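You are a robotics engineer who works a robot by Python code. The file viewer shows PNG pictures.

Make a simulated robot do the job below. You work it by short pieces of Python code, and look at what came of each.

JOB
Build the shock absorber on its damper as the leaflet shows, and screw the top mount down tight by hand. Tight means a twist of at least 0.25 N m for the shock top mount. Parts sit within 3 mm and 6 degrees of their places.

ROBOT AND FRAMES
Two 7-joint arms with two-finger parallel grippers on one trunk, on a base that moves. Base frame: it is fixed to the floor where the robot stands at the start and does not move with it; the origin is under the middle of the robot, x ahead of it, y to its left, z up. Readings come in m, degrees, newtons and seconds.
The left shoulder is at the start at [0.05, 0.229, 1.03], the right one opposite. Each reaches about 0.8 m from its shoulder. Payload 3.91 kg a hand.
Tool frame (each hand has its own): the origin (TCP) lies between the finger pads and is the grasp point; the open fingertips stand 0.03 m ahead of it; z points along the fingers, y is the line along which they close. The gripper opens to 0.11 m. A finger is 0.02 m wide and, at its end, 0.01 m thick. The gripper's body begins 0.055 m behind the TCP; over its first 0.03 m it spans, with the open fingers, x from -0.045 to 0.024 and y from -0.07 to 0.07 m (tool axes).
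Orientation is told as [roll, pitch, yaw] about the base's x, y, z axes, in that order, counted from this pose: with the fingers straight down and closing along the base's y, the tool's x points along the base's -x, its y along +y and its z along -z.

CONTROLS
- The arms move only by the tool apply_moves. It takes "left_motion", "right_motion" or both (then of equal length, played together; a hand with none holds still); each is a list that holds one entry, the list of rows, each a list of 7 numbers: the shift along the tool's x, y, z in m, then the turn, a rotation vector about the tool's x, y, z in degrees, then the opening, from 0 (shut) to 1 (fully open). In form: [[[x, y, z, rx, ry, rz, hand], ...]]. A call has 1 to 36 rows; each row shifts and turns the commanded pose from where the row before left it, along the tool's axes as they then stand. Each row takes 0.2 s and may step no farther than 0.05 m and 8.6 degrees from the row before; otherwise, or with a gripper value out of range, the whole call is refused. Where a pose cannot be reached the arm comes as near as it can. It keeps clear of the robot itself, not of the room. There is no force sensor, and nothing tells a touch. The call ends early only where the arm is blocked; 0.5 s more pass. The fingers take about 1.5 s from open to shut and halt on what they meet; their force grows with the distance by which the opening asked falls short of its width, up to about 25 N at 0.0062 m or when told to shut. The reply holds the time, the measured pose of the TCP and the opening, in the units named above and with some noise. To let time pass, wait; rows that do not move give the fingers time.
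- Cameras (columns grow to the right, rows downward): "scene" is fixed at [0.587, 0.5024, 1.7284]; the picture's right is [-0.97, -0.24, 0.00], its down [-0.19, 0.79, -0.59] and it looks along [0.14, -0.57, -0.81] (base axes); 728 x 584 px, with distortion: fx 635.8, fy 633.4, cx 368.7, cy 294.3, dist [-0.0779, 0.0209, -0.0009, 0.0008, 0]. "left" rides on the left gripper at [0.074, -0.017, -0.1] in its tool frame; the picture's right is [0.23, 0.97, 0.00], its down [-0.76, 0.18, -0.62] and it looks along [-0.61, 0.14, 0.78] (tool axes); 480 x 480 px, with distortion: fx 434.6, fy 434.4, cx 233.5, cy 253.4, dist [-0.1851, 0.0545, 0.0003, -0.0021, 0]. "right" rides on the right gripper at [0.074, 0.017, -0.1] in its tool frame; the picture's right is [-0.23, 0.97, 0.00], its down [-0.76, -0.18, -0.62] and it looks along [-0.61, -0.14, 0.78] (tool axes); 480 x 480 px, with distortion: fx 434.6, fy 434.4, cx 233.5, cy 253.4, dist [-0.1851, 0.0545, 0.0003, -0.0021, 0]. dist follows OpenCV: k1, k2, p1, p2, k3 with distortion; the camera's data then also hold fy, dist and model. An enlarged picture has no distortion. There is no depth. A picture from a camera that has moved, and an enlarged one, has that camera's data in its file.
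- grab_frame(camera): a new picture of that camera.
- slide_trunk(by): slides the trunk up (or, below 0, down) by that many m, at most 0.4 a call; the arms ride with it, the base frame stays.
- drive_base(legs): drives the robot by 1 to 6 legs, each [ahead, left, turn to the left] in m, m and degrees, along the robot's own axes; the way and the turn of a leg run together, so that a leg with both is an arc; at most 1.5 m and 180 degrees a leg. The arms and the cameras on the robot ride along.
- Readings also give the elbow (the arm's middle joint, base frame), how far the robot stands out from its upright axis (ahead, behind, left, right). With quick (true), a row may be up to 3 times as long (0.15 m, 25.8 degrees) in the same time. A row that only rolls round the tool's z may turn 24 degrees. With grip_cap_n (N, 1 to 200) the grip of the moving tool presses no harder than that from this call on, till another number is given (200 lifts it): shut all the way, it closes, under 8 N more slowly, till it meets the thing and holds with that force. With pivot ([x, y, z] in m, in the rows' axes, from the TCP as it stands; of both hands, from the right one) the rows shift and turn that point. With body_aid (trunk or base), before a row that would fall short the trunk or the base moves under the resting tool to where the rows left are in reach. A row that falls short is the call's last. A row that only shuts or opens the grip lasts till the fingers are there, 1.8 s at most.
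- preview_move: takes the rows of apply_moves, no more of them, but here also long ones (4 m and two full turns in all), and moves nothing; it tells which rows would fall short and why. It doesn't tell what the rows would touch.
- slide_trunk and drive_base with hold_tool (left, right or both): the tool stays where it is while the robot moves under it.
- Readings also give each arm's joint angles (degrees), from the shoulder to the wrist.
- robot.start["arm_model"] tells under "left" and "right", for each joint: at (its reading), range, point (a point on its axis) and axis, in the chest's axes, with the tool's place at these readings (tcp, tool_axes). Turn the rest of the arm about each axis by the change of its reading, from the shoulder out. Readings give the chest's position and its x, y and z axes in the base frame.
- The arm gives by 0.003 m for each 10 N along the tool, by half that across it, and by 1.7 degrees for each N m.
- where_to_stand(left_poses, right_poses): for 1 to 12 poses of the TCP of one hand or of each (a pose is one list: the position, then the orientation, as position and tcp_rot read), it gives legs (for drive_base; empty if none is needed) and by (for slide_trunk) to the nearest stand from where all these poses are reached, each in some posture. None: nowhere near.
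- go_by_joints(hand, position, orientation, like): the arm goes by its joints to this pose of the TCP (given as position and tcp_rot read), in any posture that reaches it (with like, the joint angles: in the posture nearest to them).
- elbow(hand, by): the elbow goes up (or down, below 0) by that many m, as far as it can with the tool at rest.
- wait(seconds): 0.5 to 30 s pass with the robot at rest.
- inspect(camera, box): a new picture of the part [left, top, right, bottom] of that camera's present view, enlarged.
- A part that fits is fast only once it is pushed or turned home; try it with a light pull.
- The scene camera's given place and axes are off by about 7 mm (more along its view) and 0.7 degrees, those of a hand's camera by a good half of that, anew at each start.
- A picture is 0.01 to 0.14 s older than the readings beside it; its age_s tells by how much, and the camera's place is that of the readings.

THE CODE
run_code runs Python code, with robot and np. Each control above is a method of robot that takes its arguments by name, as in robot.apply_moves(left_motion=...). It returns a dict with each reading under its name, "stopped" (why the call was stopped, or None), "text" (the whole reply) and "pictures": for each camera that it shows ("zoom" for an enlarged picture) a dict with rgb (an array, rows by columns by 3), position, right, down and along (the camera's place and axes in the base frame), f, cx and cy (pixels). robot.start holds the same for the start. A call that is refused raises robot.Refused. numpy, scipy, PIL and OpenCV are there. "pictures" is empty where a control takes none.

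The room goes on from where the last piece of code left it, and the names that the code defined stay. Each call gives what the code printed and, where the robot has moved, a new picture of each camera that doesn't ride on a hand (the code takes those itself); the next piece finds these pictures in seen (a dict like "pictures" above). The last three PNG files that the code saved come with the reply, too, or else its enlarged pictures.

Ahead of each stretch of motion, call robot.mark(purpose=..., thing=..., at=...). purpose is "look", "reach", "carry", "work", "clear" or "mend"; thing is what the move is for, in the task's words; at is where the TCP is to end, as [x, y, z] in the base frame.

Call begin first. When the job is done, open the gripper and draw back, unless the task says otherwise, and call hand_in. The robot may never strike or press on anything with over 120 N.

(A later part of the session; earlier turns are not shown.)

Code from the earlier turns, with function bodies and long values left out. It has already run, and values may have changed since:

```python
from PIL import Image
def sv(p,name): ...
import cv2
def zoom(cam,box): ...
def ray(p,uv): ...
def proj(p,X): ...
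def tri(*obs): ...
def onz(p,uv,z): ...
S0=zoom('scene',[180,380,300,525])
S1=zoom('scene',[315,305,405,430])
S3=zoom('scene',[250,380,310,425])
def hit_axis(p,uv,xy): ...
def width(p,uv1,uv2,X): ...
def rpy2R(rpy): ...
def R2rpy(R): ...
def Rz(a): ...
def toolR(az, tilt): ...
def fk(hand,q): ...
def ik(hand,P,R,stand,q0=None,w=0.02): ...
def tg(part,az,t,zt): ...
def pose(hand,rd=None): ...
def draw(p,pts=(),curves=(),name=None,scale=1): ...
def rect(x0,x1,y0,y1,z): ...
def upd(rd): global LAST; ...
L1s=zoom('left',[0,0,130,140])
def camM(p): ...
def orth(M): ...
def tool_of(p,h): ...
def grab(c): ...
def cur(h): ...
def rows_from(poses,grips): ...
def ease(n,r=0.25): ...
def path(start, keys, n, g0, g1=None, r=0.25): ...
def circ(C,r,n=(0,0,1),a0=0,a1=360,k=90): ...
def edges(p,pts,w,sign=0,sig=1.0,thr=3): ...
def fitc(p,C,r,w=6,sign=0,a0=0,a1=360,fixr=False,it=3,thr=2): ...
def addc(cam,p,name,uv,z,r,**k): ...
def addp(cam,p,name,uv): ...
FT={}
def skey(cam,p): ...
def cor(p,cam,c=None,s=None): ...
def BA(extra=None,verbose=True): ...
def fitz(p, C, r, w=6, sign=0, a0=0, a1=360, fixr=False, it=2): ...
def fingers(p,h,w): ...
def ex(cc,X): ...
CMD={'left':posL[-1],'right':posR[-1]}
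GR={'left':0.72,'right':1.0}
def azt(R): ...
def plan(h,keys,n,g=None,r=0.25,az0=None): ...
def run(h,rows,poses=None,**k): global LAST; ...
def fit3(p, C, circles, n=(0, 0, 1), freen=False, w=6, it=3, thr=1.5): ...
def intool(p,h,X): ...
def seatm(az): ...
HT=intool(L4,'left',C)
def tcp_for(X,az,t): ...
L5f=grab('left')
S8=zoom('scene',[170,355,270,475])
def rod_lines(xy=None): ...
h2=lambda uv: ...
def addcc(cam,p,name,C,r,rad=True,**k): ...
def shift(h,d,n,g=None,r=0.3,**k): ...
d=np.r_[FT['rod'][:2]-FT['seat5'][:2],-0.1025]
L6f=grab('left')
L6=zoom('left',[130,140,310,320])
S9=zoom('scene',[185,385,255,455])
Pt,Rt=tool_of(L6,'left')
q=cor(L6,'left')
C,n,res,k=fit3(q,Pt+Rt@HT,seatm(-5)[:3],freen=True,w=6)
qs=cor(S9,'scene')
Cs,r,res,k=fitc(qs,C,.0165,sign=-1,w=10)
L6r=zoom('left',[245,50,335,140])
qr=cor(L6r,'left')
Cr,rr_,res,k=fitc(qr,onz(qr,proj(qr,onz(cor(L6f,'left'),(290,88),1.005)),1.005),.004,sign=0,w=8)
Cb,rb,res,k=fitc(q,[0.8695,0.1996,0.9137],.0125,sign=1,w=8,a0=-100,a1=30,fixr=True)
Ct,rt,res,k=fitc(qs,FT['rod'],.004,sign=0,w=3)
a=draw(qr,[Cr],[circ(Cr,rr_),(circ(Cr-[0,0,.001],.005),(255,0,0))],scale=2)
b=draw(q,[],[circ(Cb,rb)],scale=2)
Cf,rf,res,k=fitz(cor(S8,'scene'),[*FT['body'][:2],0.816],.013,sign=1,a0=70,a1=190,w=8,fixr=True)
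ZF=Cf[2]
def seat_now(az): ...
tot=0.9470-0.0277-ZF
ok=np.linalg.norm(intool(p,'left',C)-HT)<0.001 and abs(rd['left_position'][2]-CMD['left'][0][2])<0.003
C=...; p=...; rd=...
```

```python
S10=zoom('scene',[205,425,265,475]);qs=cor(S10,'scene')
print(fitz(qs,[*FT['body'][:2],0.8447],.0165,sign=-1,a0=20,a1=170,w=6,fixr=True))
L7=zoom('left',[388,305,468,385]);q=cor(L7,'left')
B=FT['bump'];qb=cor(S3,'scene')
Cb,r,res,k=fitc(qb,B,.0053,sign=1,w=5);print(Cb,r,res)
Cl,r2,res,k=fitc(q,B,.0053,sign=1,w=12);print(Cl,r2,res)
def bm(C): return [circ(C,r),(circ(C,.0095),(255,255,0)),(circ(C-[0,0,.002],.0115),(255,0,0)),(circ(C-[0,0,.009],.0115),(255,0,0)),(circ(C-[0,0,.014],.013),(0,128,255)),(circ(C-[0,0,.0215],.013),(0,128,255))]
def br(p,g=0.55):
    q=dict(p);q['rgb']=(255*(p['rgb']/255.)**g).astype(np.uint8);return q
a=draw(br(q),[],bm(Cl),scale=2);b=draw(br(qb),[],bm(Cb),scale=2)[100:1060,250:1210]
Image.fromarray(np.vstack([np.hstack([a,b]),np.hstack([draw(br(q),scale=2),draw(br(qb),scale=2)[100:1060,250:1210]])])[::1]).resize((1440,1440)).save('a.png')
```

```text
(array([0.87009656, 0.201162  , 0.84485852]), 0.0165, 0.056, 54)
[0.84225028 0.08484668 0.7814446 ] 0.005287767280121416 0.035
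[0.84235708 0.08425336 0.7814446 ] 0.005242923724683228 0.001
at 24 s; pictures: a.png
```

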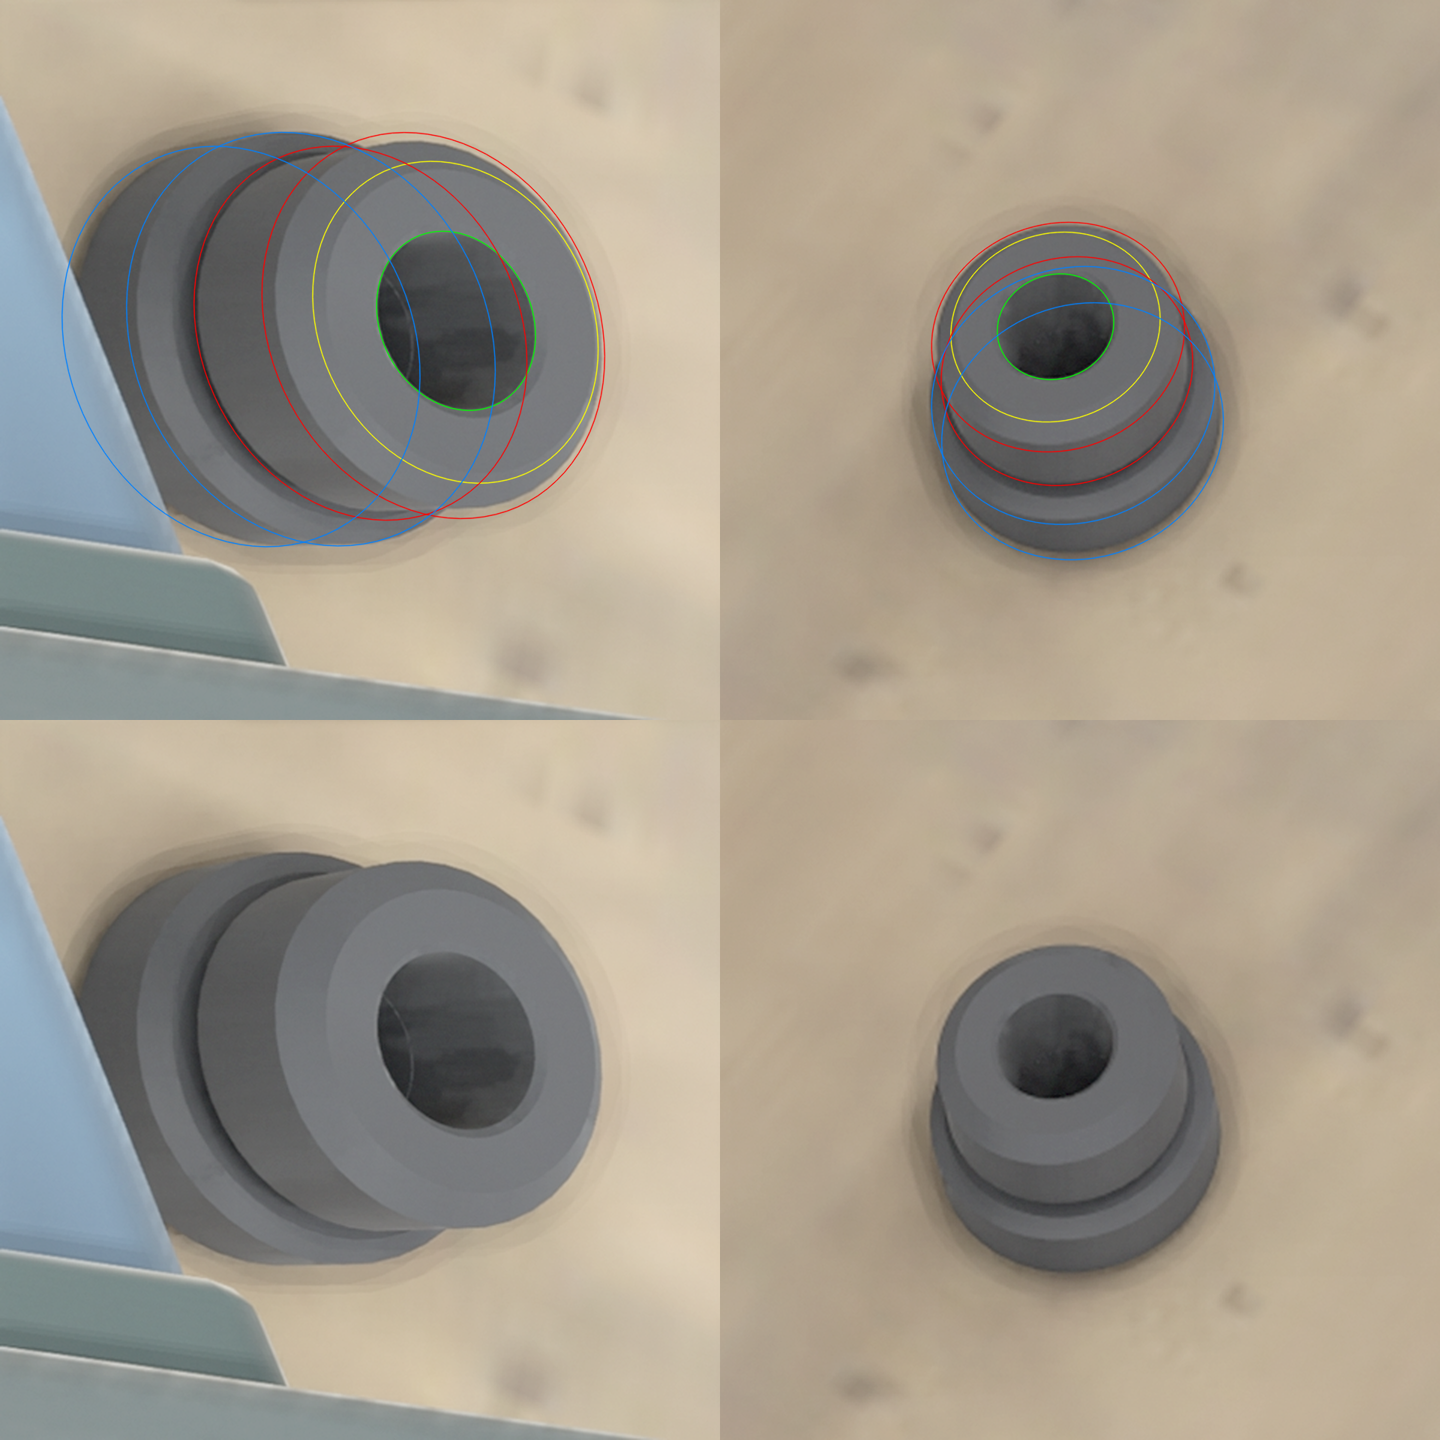

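```python
a=zoom('scene',[140,235,200,315]);b=zoom('scene',[150,350,205,420])
def big(p,box,s): 
    return cv2.resize(br(p,0.7)['rgb'][box[1]:box[3],box[0]:box[2]],None,fx=s,fy=s,interpolation=cv2.INTER_CUBIC)
print(a['f'],a['rgb'].shape)
Image.fromarray(big(a,(150,0,580,581),2)).save('a.png');Image.fromarray(big(b,(150,0,580,581),2)).save('b.png')
Image.fromarray(big(L5f,(410,45,480,125),10)).save('c.png')
```

```text
4554.1 (581, 728, 3)
at 24 s; pictures: a.png, b.png, c.png
```

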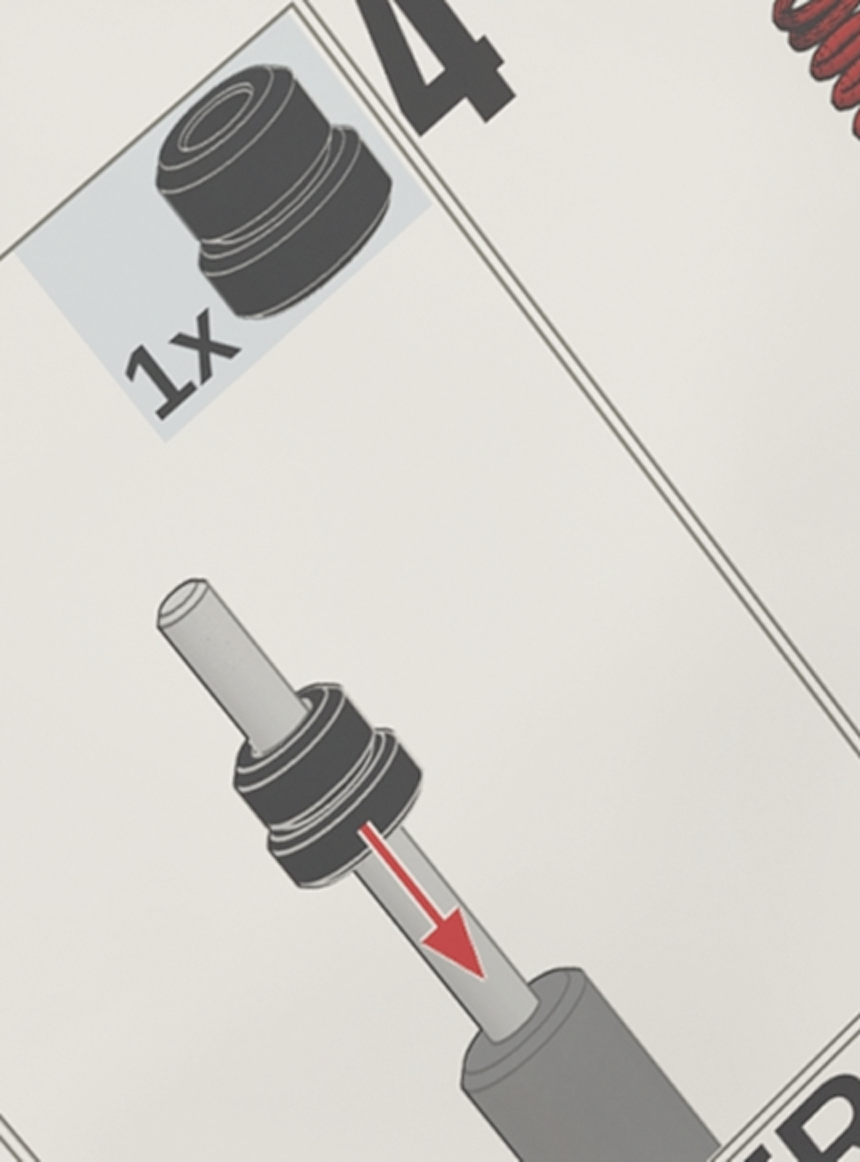

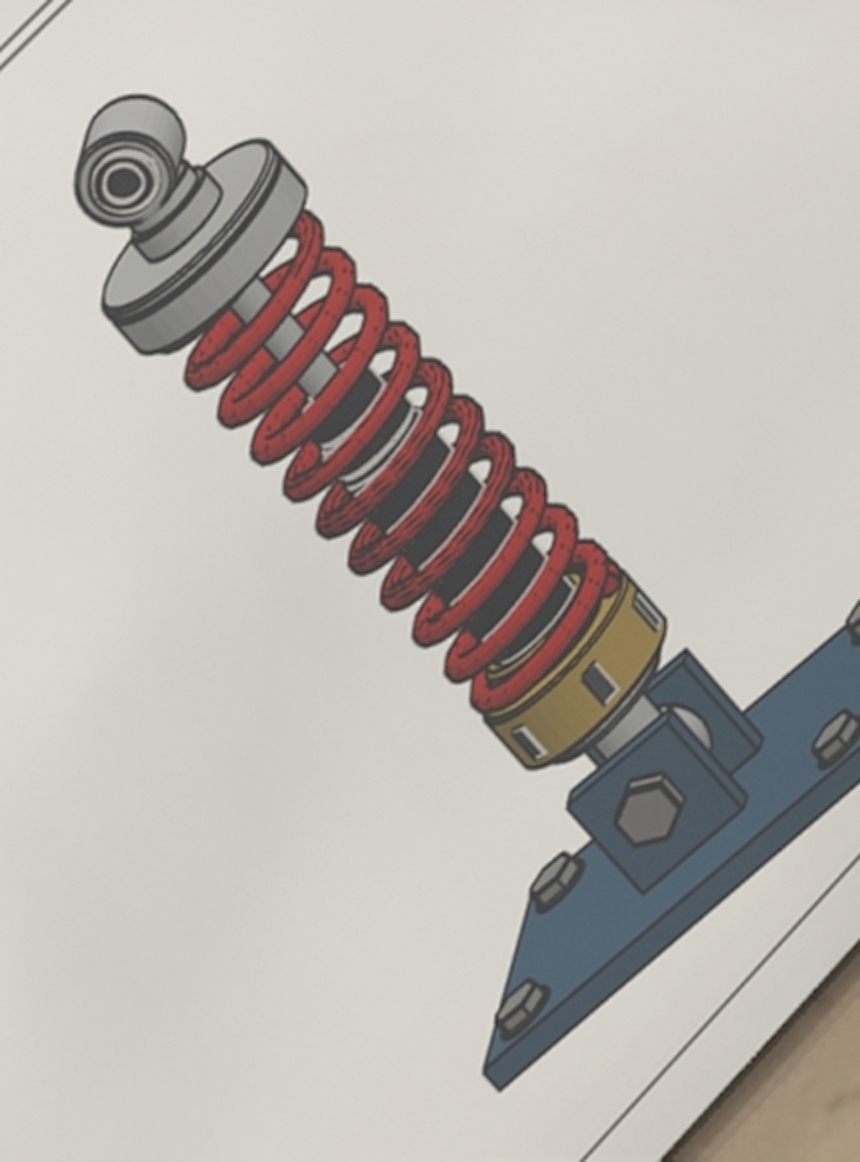

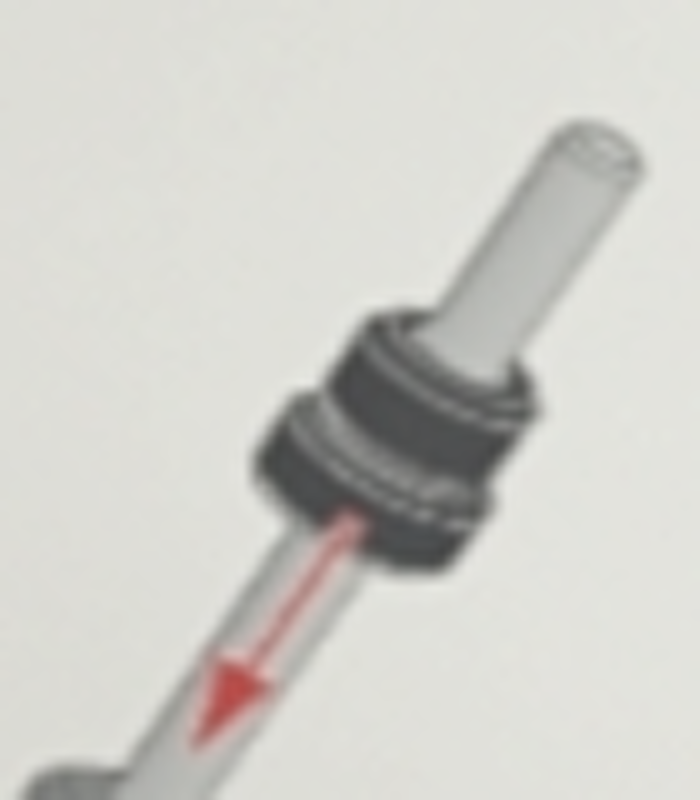

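```python
addcc('left',L7,'bump',B,.0053,sign=1,w=12,rad=False);addcc('scene',S3,'bump',B,.0053,sign=1,w=5,rad=False)
L7D=None
qs=cor(S1,'scene');ql=cor(L1s,'left')
print('spring top',tri((qs,(341,268)),(ql,(96,110))))
Ct=tri((qs,(341,268)),(ql,(96,110)))[0]
cs=[circ(Ct,.0182),circ(Ct,.0242),(circ([*Ct[:2],0.764],.0242),(0,128,255))]
a=draw(qs,[],cs)[100:580,120:600];b=draw(ql,[],cs);Image.fromarray(np.hstack([a,b])).resize((1920,960)).save('a.png')
SP=Ct.copy()
def hull(w):
    pts=[]
    def box(xs,ys,zs):
        for x in np.linspace(*xs,4):
            for y in np.linspace(*ys,12):
                for z in np.linspace(*zs,6): pts.append((x,y,z))
    box((-.024,.024),(-.057,.057),(-.10,-.055));box((-.045,-.02),(-.025,.025),(-.11,-.06));box((.06,.105),(-.04,.04),(-.135,-.09));box((-.042,.042),(-.042,.042),(-.235,-.1))
    for s in (1,-1): box((-.01,.01),(s*w/2,s*(w/2+.01)),(-.0,.03));box((-.013,.013),(s*w/2,s*(w/2+.017)),(-.055,0))
    return np.array(pts)
def clear(ps,rows,obst):
    res={}
    for n,(xy,r,ztop) in obst.items():
        m=[]
        for (P,R),w in zip(ps[1:],rows):
            X=hull(w[6]*.11)@R.T+P;dr=np.linalg.norm(X[:,:2]-xy,axis=1)-r;dz=X[:,2]-ztop
            m.append(np.min(np.where((dr>0)&(dz>0),np.hypot(dr,dz),np.maximum(dr,dz))))
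        res[n]=(np.array(m)*1000).round().astype(int).tolist();print(n,res[n])
    print('lowest',[int(1000*(hull(w[6]*.11)@R.T+P)[:,2].min()) for (P,R),w in zip(ps[1:],rows)])
AX=FT['body'][:2].copy()
OB={'spring':(SP[:2],.0245,SP[2]+.004),'seat':(AX,.025,.845),'body':(AX,.013,.915),'rod':(AX,.005,1.006)}
Bc=(Cb+Cl)/2;ZT=Bc[2]-0.0197
Rg=toolR(-44.5,50);hd=np.array([np.cos(np.radians(-44.5)),np.sin(np.radians(-44.5)),0])
Pg=np.array([*Bc[:2],ZT+0.0085])+hd*0.002-Rg@np.array([-.01,0,.03]);print(Pg,Rg.T@(Bc-Pg))
P0=CMD['left'][0];GRs=GR['left'];GR['left']=0.6
keys=[(0.3,P0+[-0.05,0.002,0.002],-9,55),(0.62,np.array([0.793,0.155,0.845]),-33,52),(1,Pg-hd*0.02+[0,0,0.03],-44.5,50)]
rows,ps=plan('left',keys,13,0.42);GR['left']=GRs
for i,w in enumerate(rows): w[6]=float(np.interp(i,[0,4,12],[.6,.6,.42]))
clear(ps,rows,OB);print(robot.preview_move(left_motion=[rows])['text'])
```

```text
bump left [0.8424 0.0843 0.7814] 5.24 0.001 90
bump scene [0.8423 0.0848 0.7814] 5.29 0.035 90
spring top (array([0.7141, 0.0646, 0.9231]), [1.4, 1.4])
[0.83192342 0.09475068 0.79718867] [-2.70587746e-03 -3.42164563e-17  2.12686899e-02]
rows 13 max step 0.0198 8.78
spring [74, 71, 71, 72, 71, 62, 48, 36, 29, 23, 22, 22, 23]
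seat [7, 7, 11, 16, 16, 8, 8, 20, 27, 32, 36, 30, 27]
body [19, 19, 23, 28, 28, 20, 20, 32, 38, 41, 35, 33, 33]
rod [27, 27, 31, 36, 36, 28, 28, 40, 46, 49, 43, 41, 41]
lowest [821, 822, 822, 822, 822, 821, 820, 818, 815, 810, 805, 802, 800]
every row is in reach
at 24 s; pictures: scene, a.png
```

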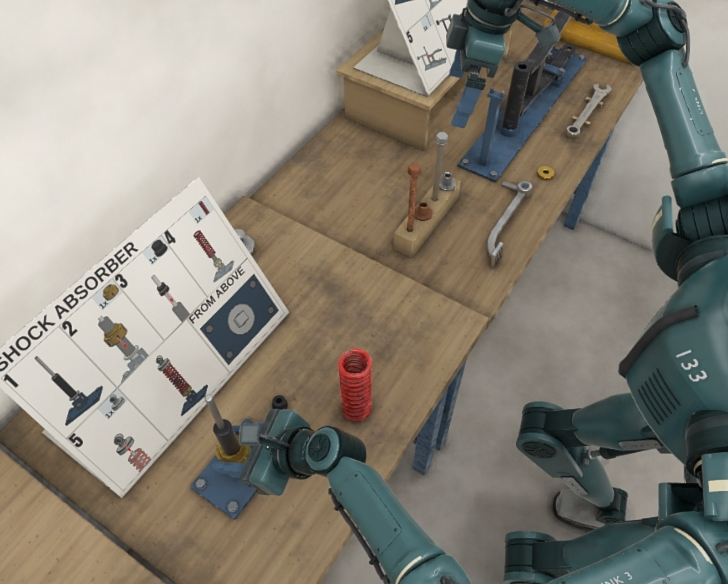

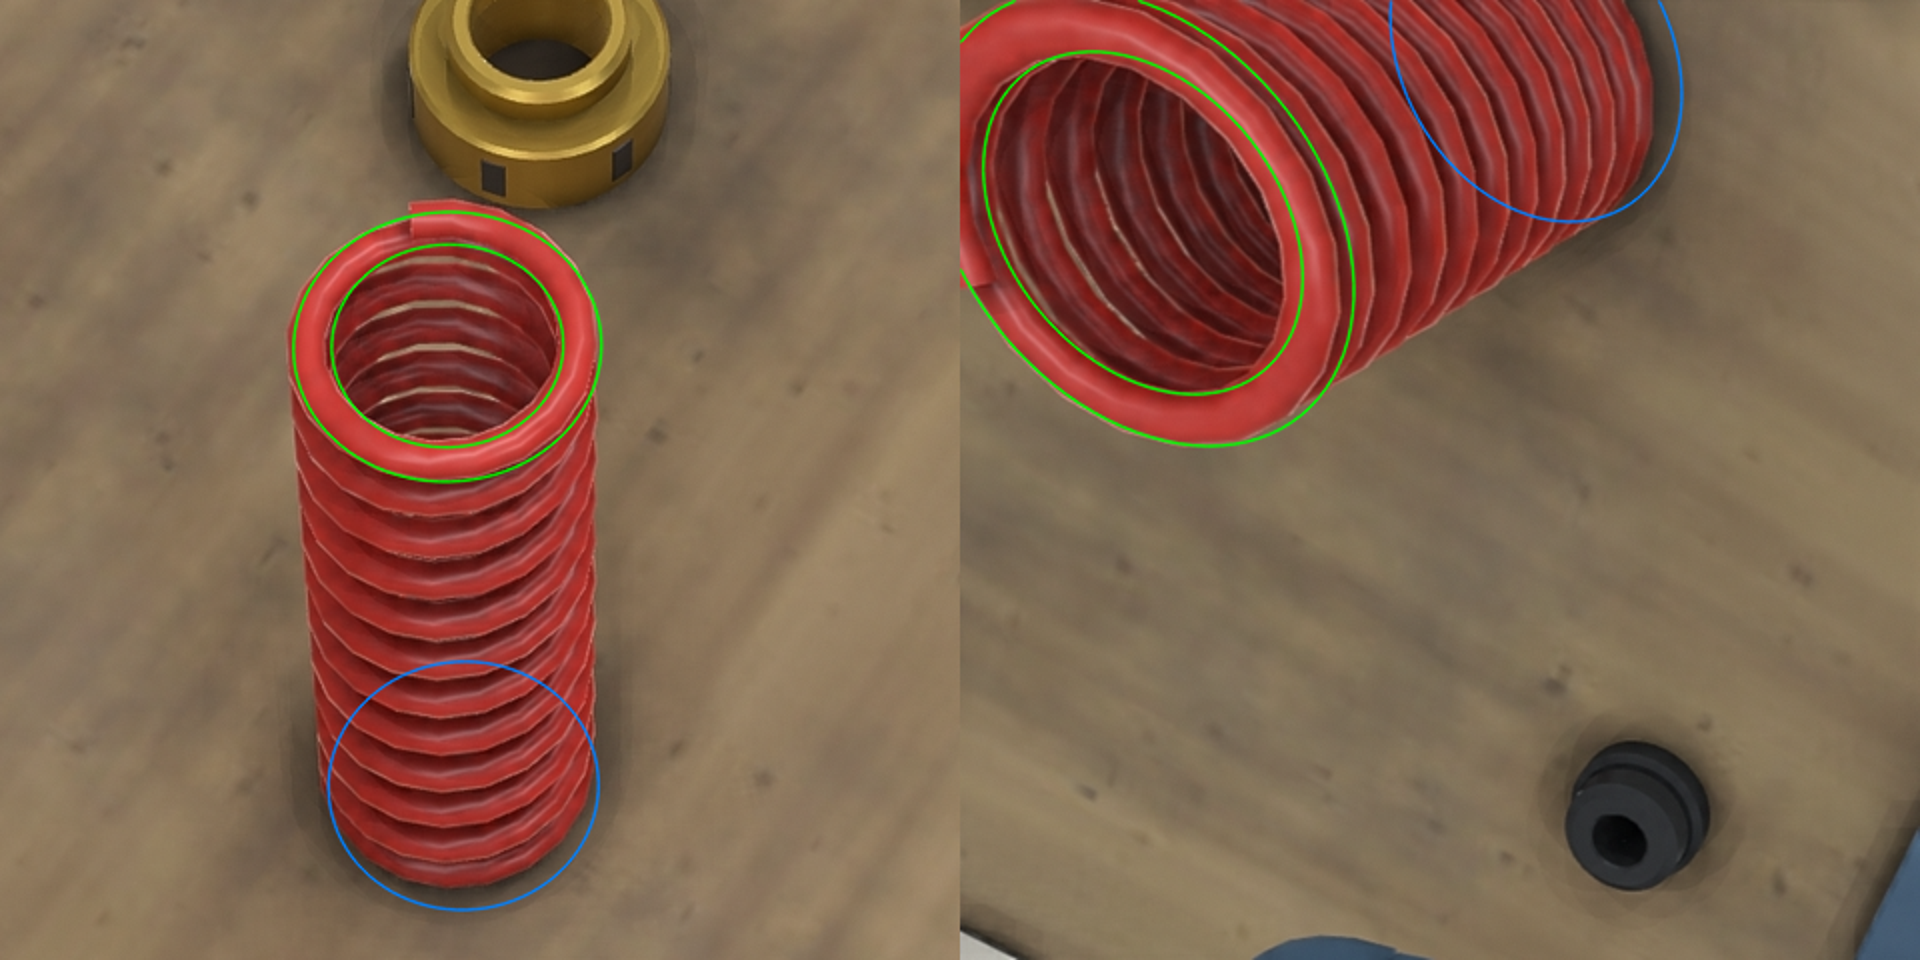

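```python
SP=np.array([0.716,0.060,0.917]);OB['spring']=(SP[:2],.0255,.925)
OFF=np.array([0,-0.0012,-0.0011])
Pg=Pg-OFF
GR['left']=0.6
keys=[(0.26,P0+[-0.058,0.002,0.002],-10,55),(0.55,np.array([0.787,0.157,0.845]),-33,52),(0.82,Pg-hd*0.02+[0,0,0.028],-44.5,50),(1,Pg,-44.5,50)]
rows,ps=plan('left',keys,17,0.42)
for i,w in enumerate(rows): w[6]=float(np.interp(i,[0,4,12],[.6,.6,.42]))
clear(ps,rows,OB)
robot.mark(purpose='clear',thing='spring seat',at=P0.round(4).tolist())
rd=run('left',[[0,0,0,0,0,0,0.6]])
robot.mark(purpose='reach',thing='bump stop',at=Pg.round(4).tolist())
rd=run('left',rows)
L8f=grab('left');L8=zoom('left',[160,160,280,280]);q=cor(L8,'left')
Cl,r2,res,k=fitc(q,Bc,.0053,sign=1,w=12);print(Cl,r2,res,intool(L8,'left',Cl))
sv(L8f,'a.png');draw(br(q),[],[circ(Cl,r2),circ(Cl+[0,0,.0005],.009),circ(Cl-[0,0,.0012],.011)],'b.png',2);sv(zoom('scene',[195,375,315,480]),'c.png')
```

```text
rows 17 max step 0.0178 7.01
spring [76, 74, 73, 74, 75, 74, 65, 54, 43, 34, 27, 25, 24, 24, 24, 24, 24]
seat [7, 7, 10, 16, 22, 20, 16, 13, 20, 30, 32, 35, 26, 22, 21, 20, 20]
body [19, 19, 22, 28, 34, 32, 28, 25, 32, 41, 43, 34, 32, 32, 32, 32, 32]
rod [27, 27, 30, 36, 42, 40, 36, 33, 40, 49, 51, 42, 40, 40, 40, 40, 40]
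lowest [821, 821, 822, 822, 823, 822, 821, 820, 818, 816, 811, 805, 799, 790, 781, 774, 771]
t 24.5 stopped None | pos [0.8573 0.2009 0.8447] w 0.0659 | meas-cmd mm [-0.2 -2.6 -1.7] deg [-0.  -0.  -0.1] 
  q [96.1, 37.6, -113.8, 84.9, -140.9, 38.7, 77.0] elb [0.488, 0.4024, 1.0518] chest [0.1798, -0.0003, 1.0313]
t 28.3 stopped None | pos [0.832  0.0937 0.7978] w 0.0465 | meas-cmd mm [ 0.1 -2.3 -0.5] deg [-0.02  0.16 -0.25] 
  q [91.9, 30.2, -114.7, 74.2, -74.7, 18.0, -8.1] elb [0.5118, 0.3677, 1.0304] chest [0.1803, -0.0004, 1.0295]
[0.84162867 0.08429229 0.7814446 ] 0.005213117215333064 0.002 [-0.00168099 -0.00050789  0.02064438]
at 28 s; pictures: scene, a.png, b.png, c.png
```

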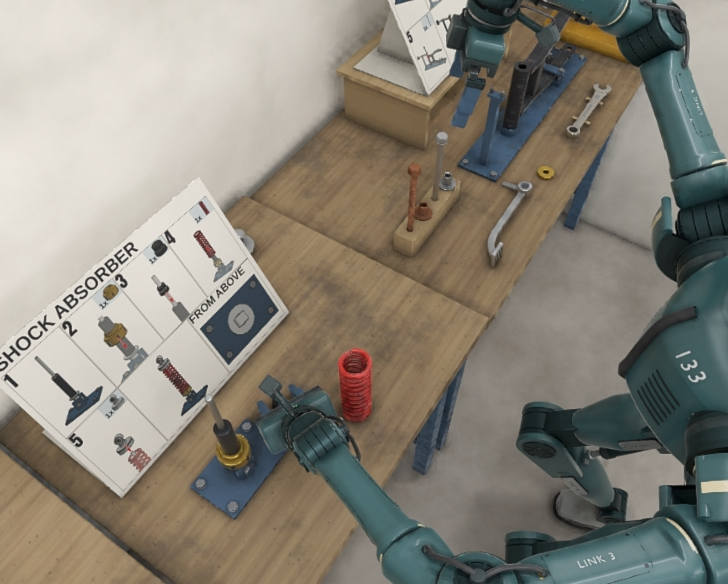

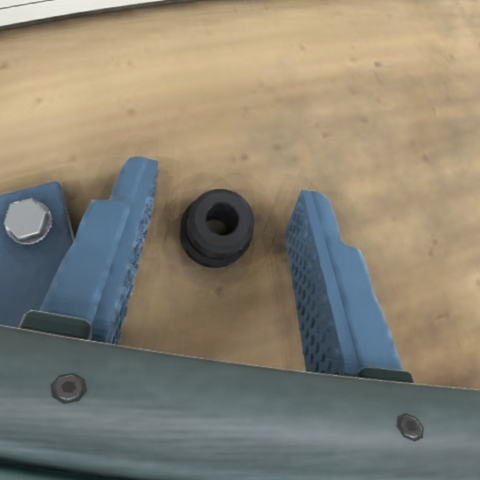

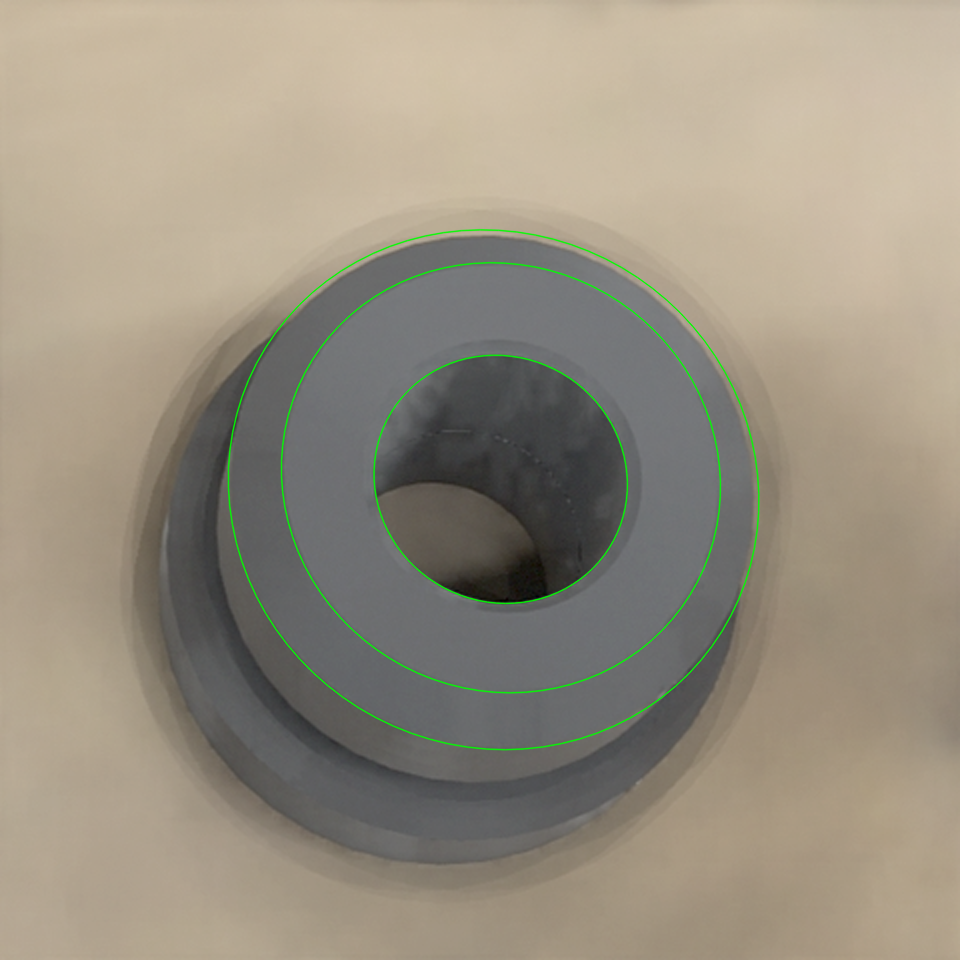

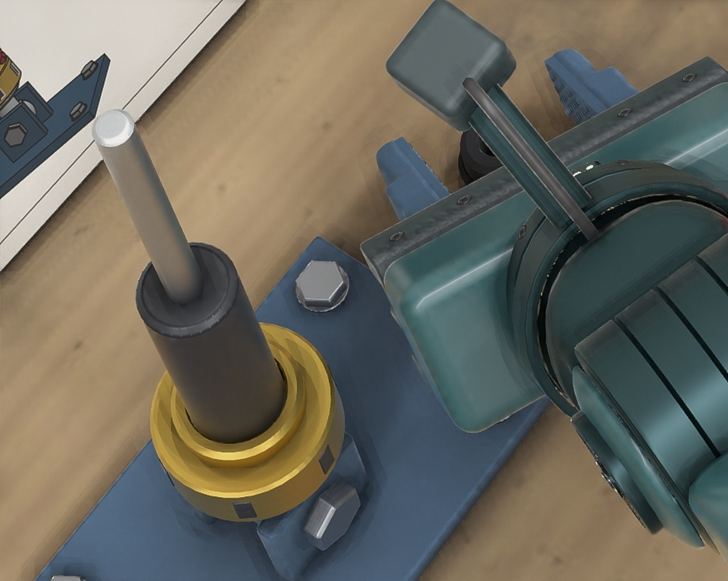

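```python
rd=run('left',[[0,0,0,0,0,0,0.0]])
L9=zoom('left',[160,160,280,280]);q=cor(L9,'left')
C1,r1,res,k=fitc(q,Bc,.0053,sign=1,w=14);print(C1,r1,res,intool(L9,'left',C1))
print(fitz(q,C1-[0,0,.0197],.0052,sign=-1,a0=-100,a1=-20,w=10,fixr=True))
print(fitz(q,C1-[0,0,.0012],.0109,sign=1,a0=-130,a1=20,w=6))
print(fitz(q,C1-[0,0,.0187],.013,sign=1,a0=80,a1=160,w=8,fixr=True))
draw(br(q),[],[circ(C1,r1),circ(C1+[0,0,.0005],.009),circ(C1-[0,0,.0012],.011),(circ(C1-[0,0,.0197],.0052),(255,0,0)),(circ(C1-[0,0,.0187],.013),(255,0,0))],'a.png',2);0
```

```text
t 29.6 stopped None | pos [0.8319 0.0939 0.7973] w 0.021 | meas-cmd mm [-0.  -2.1 -1. ] deg [-0.09  0.09 -0.45] 
  q [91.9, 30.2, -114.7, 74.3, -74.7, 17.9, -8.1] elb [0.5078, 0.3704, 1.0286] chest [0.1801, -0.0004, 1.0296]
[0.84094848 0.08308494 0.7814446 ] 0.005247845849792208 0.017 [-2.76011648e-03 -2.71472171e-05  2.18709611e-02]
(array([0.84094848, 0.08308494, 0.76044329]), 0.0052, 0.133, 86)
(array([0.84094848, 0.08308494, 0.77945403]), np.float64(0.011053730936080298), 0.043, 90)
(array([0.84094848, 0.08308494, 0.76078387]), 0.013, 0.062, 82)
at 30 s; pictures: scene, a.png
```

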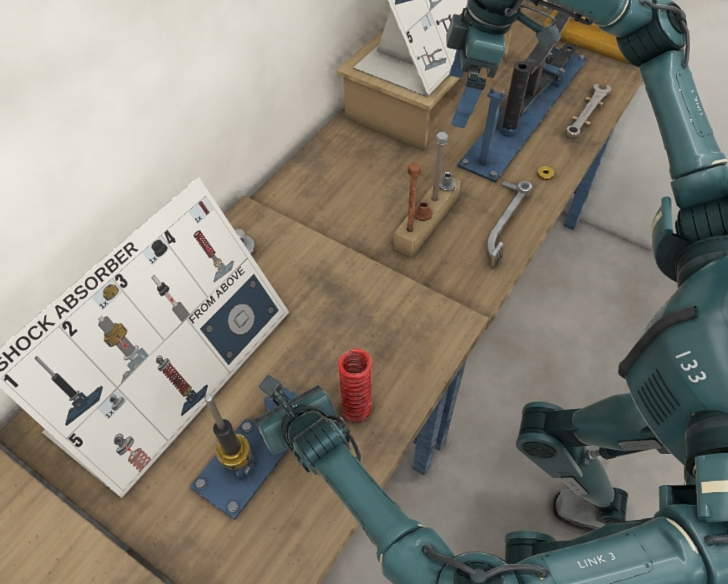

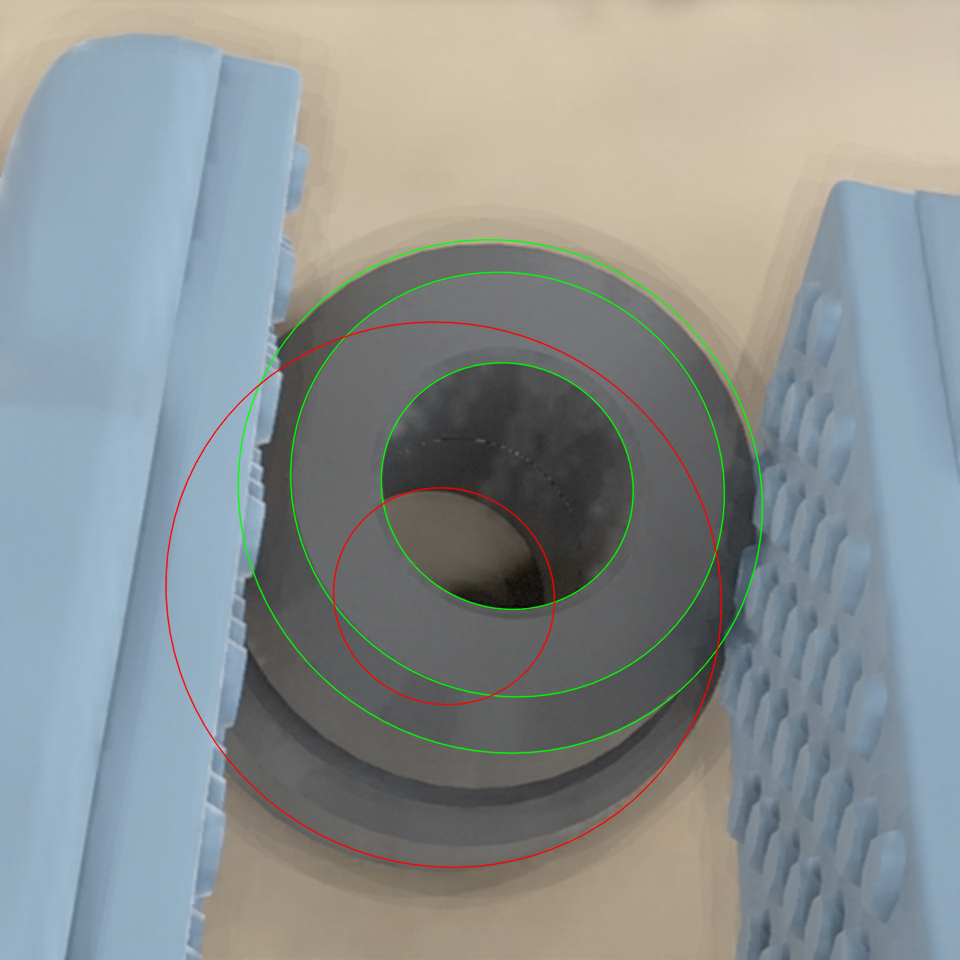

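```python
HT=(intool(L9,'left',C1)+np.array([-0.00168,0,0.02064])+[-.0003,0,.0001])/2;HT[1]=0
OFF=np.array([0,-0.0016,-0.0011])
AX=np.array([0.8703,0.2011])
keys=[(0.35,tcp_for((0.842,0.088,0.91),-42,50),-42,50),(0.68,tcp_for((0.85,0.125,1.03),-22,50),-22,50),(0.9,tcp_for((0.868,0.191,1.043),-3,50),-3,50),(1,tcp_for((*AX,1.0315),0,50)-OFF,0,50)]
rows,ps=plan('left',keys,19);clear(ps,[w[:6]+[.2] for w in rows],OB)
print(robot.preview_move(left_motion=[rows])['text'])
robot.mark(purpose='carry',thing='bump stop',at=keys[-1][1].round(4).tolist())
rd=run('left',rows)
L10f=grab('left');L10=zoom('left',[160,160,280,280]);S11=zoom('scene',[180,365,240,425])
Pt,Rt=tool_of(L10,'left');q=cor(L10,'left');qs=cor(S11,'scene')
C1,r1,res,k=fitc(q,Pt+Rt@HT,.0053,sign=1,w=14);print(C1,r1,res,intool(L10,'left',C1))
C2,r2,res,k=fitc(qs,C1,.0053,sign=1,w=10);print(C2,r2,res)
sv(L10f,'a.png');draw(br(q),[],[circ(C1,r1)]+rod_lines(AX),'b.png',2);draw(br(qs),[],[circ(C2,r2)]+rod_lines(AX),'c.png',1);0
```

```text
rows 19 max step 0.029 6.44
spring [24, 24, 24, 24, 23, 23, 27, 45, 71, 99, 121, 136, 145, 155, 166, 171, 171, 169, 167]
seat [20, 20, 22, 32, 52, 72, 87, 104, 123, 144, 163, 175, 179, 183, 186, 186, 183, 179, 176]
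body [32, 32, 32, 32, 33, 35, 43, 61, 80, 94, 105, 112, 113, 113, 116, 116, 113, 109, 106]
rod [40, 40, 40, 40, 41, 41, 41, 40, 41, 51, 58, 56, 45, 29, 25, 25, 22, 19, 16]
lowest [777, 788, 803, 824, 848, 871, 894, 920, 948, 976, 1000, 1016, 1022, 1027, 1030, 1031, 1027, 1023, 1021]
every row is in reach
t 33.9 stopped None | pos [0.8548 0.2004 1.0441] w 0.021 | meas-cmd mm [-0.7 -2.3 -4. ] deg [-0.  -0.1 -0.1] 
  q [125.9, 30.4, -123.0, 78.2, -96.0, 48.5, 53.8] elb [0.4586, 0.3725, 1.1827] chest [0.1803, -0.0004, 1.0295]
[0.86890775 0.20026666 1.0310371 ] 0.005225288402451242 0.018 [-0.00240087 -0.00010234  0.02126839]
[0.86961468 0.2017616  1.0310371 ] 0.004903329874217195 0.113
at 34 s; pictures: scene, a.png, b.png, c.png
```

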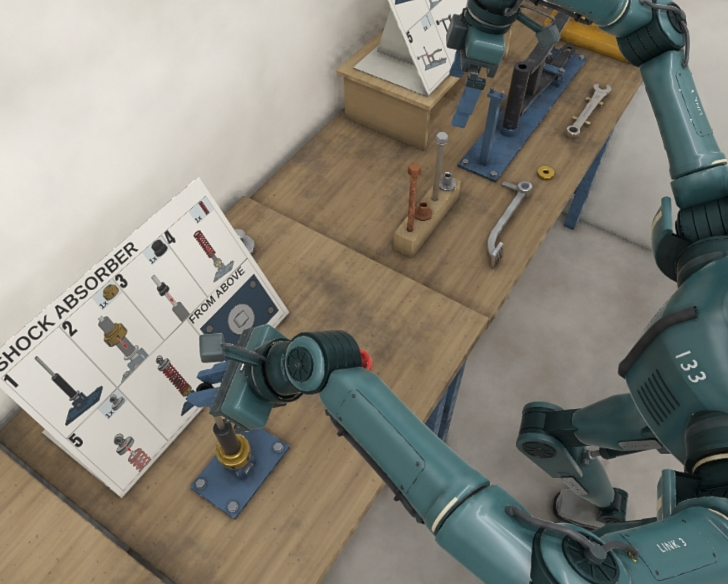

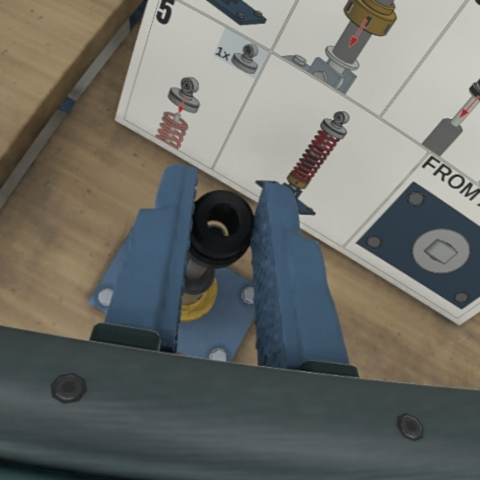

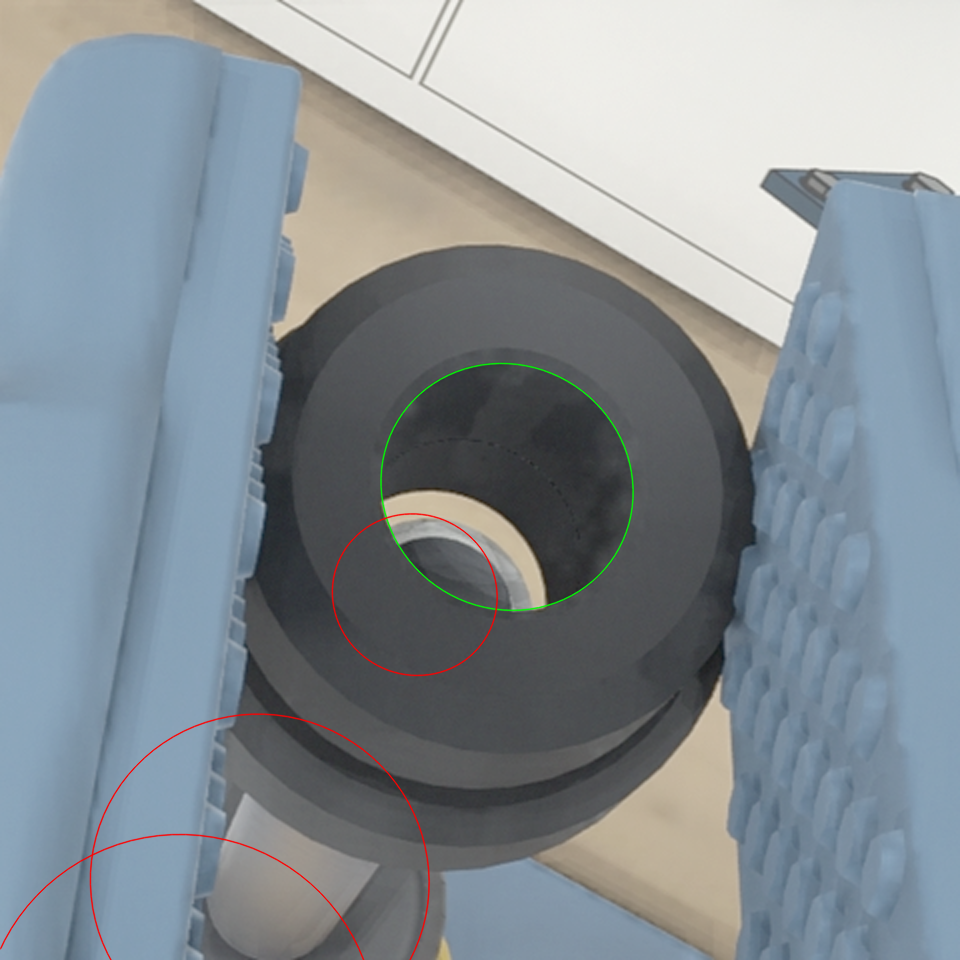

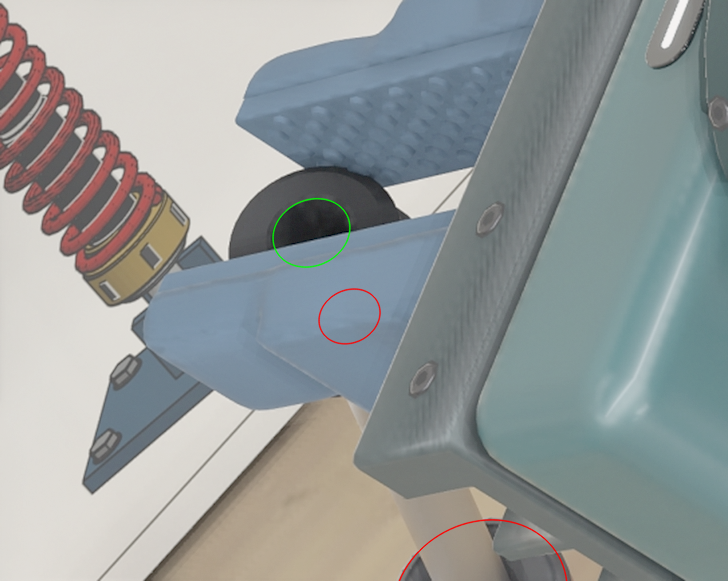

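```python
Cs,r_,res,k=fitc(qs,C1-[0,0,.002],.011,sign=1,w=10,a0=-110,a1=25,fixr=True);print('scene outer',Cs.round(4),res,k)
Cs2,r_,res,k=fitc(qs,C1,.00525,sign=1,w=8,a0=-120,a1=30,fixr=True);print('scene bore',Cs2.round(4),res,k)
Cb_,r_,res,k=fitc(q,C1-[0,0,.0205],.00525,sign=-1,w=8,a0=-80,a1=30,fixr=True);print('bottom bore',Cb_.round(4),res,k)
Cr,r_,res,k=fitc(q,[0.8689,0.2003,1.0055],.0037,sign=1,w=5,a0=-75,a1=20,fixr=True);print('tip flat',Cr.round(4),res,k)
Cr2,r_,res,k=fitc(q,[0.8689,0.2003,1.0043],.005,sign=1,w=5,a0=-75,a1=20,fixr=True);print('tip outer',Cr2.round(4),res,k)
L10b=zoom('left',[85,240,275,375]);L10c=zoom('left',[420,280,480,340])
a=draw(br(q),[],[circ(Cb_,.00525),(circ(Cr,.0037),(255,0,0)),(circ(Cr2,.005),(255,0,0))],scale=4)[800:1400,600:1300]
b=draw(br(qs),[],[circ(Cs,.011),circ(Cs2,.00525)],scale=2)[200:800,300:1000]
Image.fromarray(np.hstack([a,b])).save('a.png')
a=draw(cor(L10b,'left'),[FT[n] for n in 'ABCD'],[],scale=2);b=draw(cor(L10c,'left'),[FT['lf'],FT['lf2']],[],scale=2)
Image.fromarray(np.hstack([a,b])).save('b.png')
```

```text
scene outer [0.8695 0.2021 1.029 ] 0.001 90
scene bore [0.8694 0.2021 1.031 ] 0.002 90
bottom bore [0.8689 0.2006 1.0105] 0.0 90
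tip flat [0.8695 0.2008 1.0055] 0.133 80
tip outer [0.8686 0.2003 1.0043] 0.084 83
at 34 s; pictures: a.png, b.png
```

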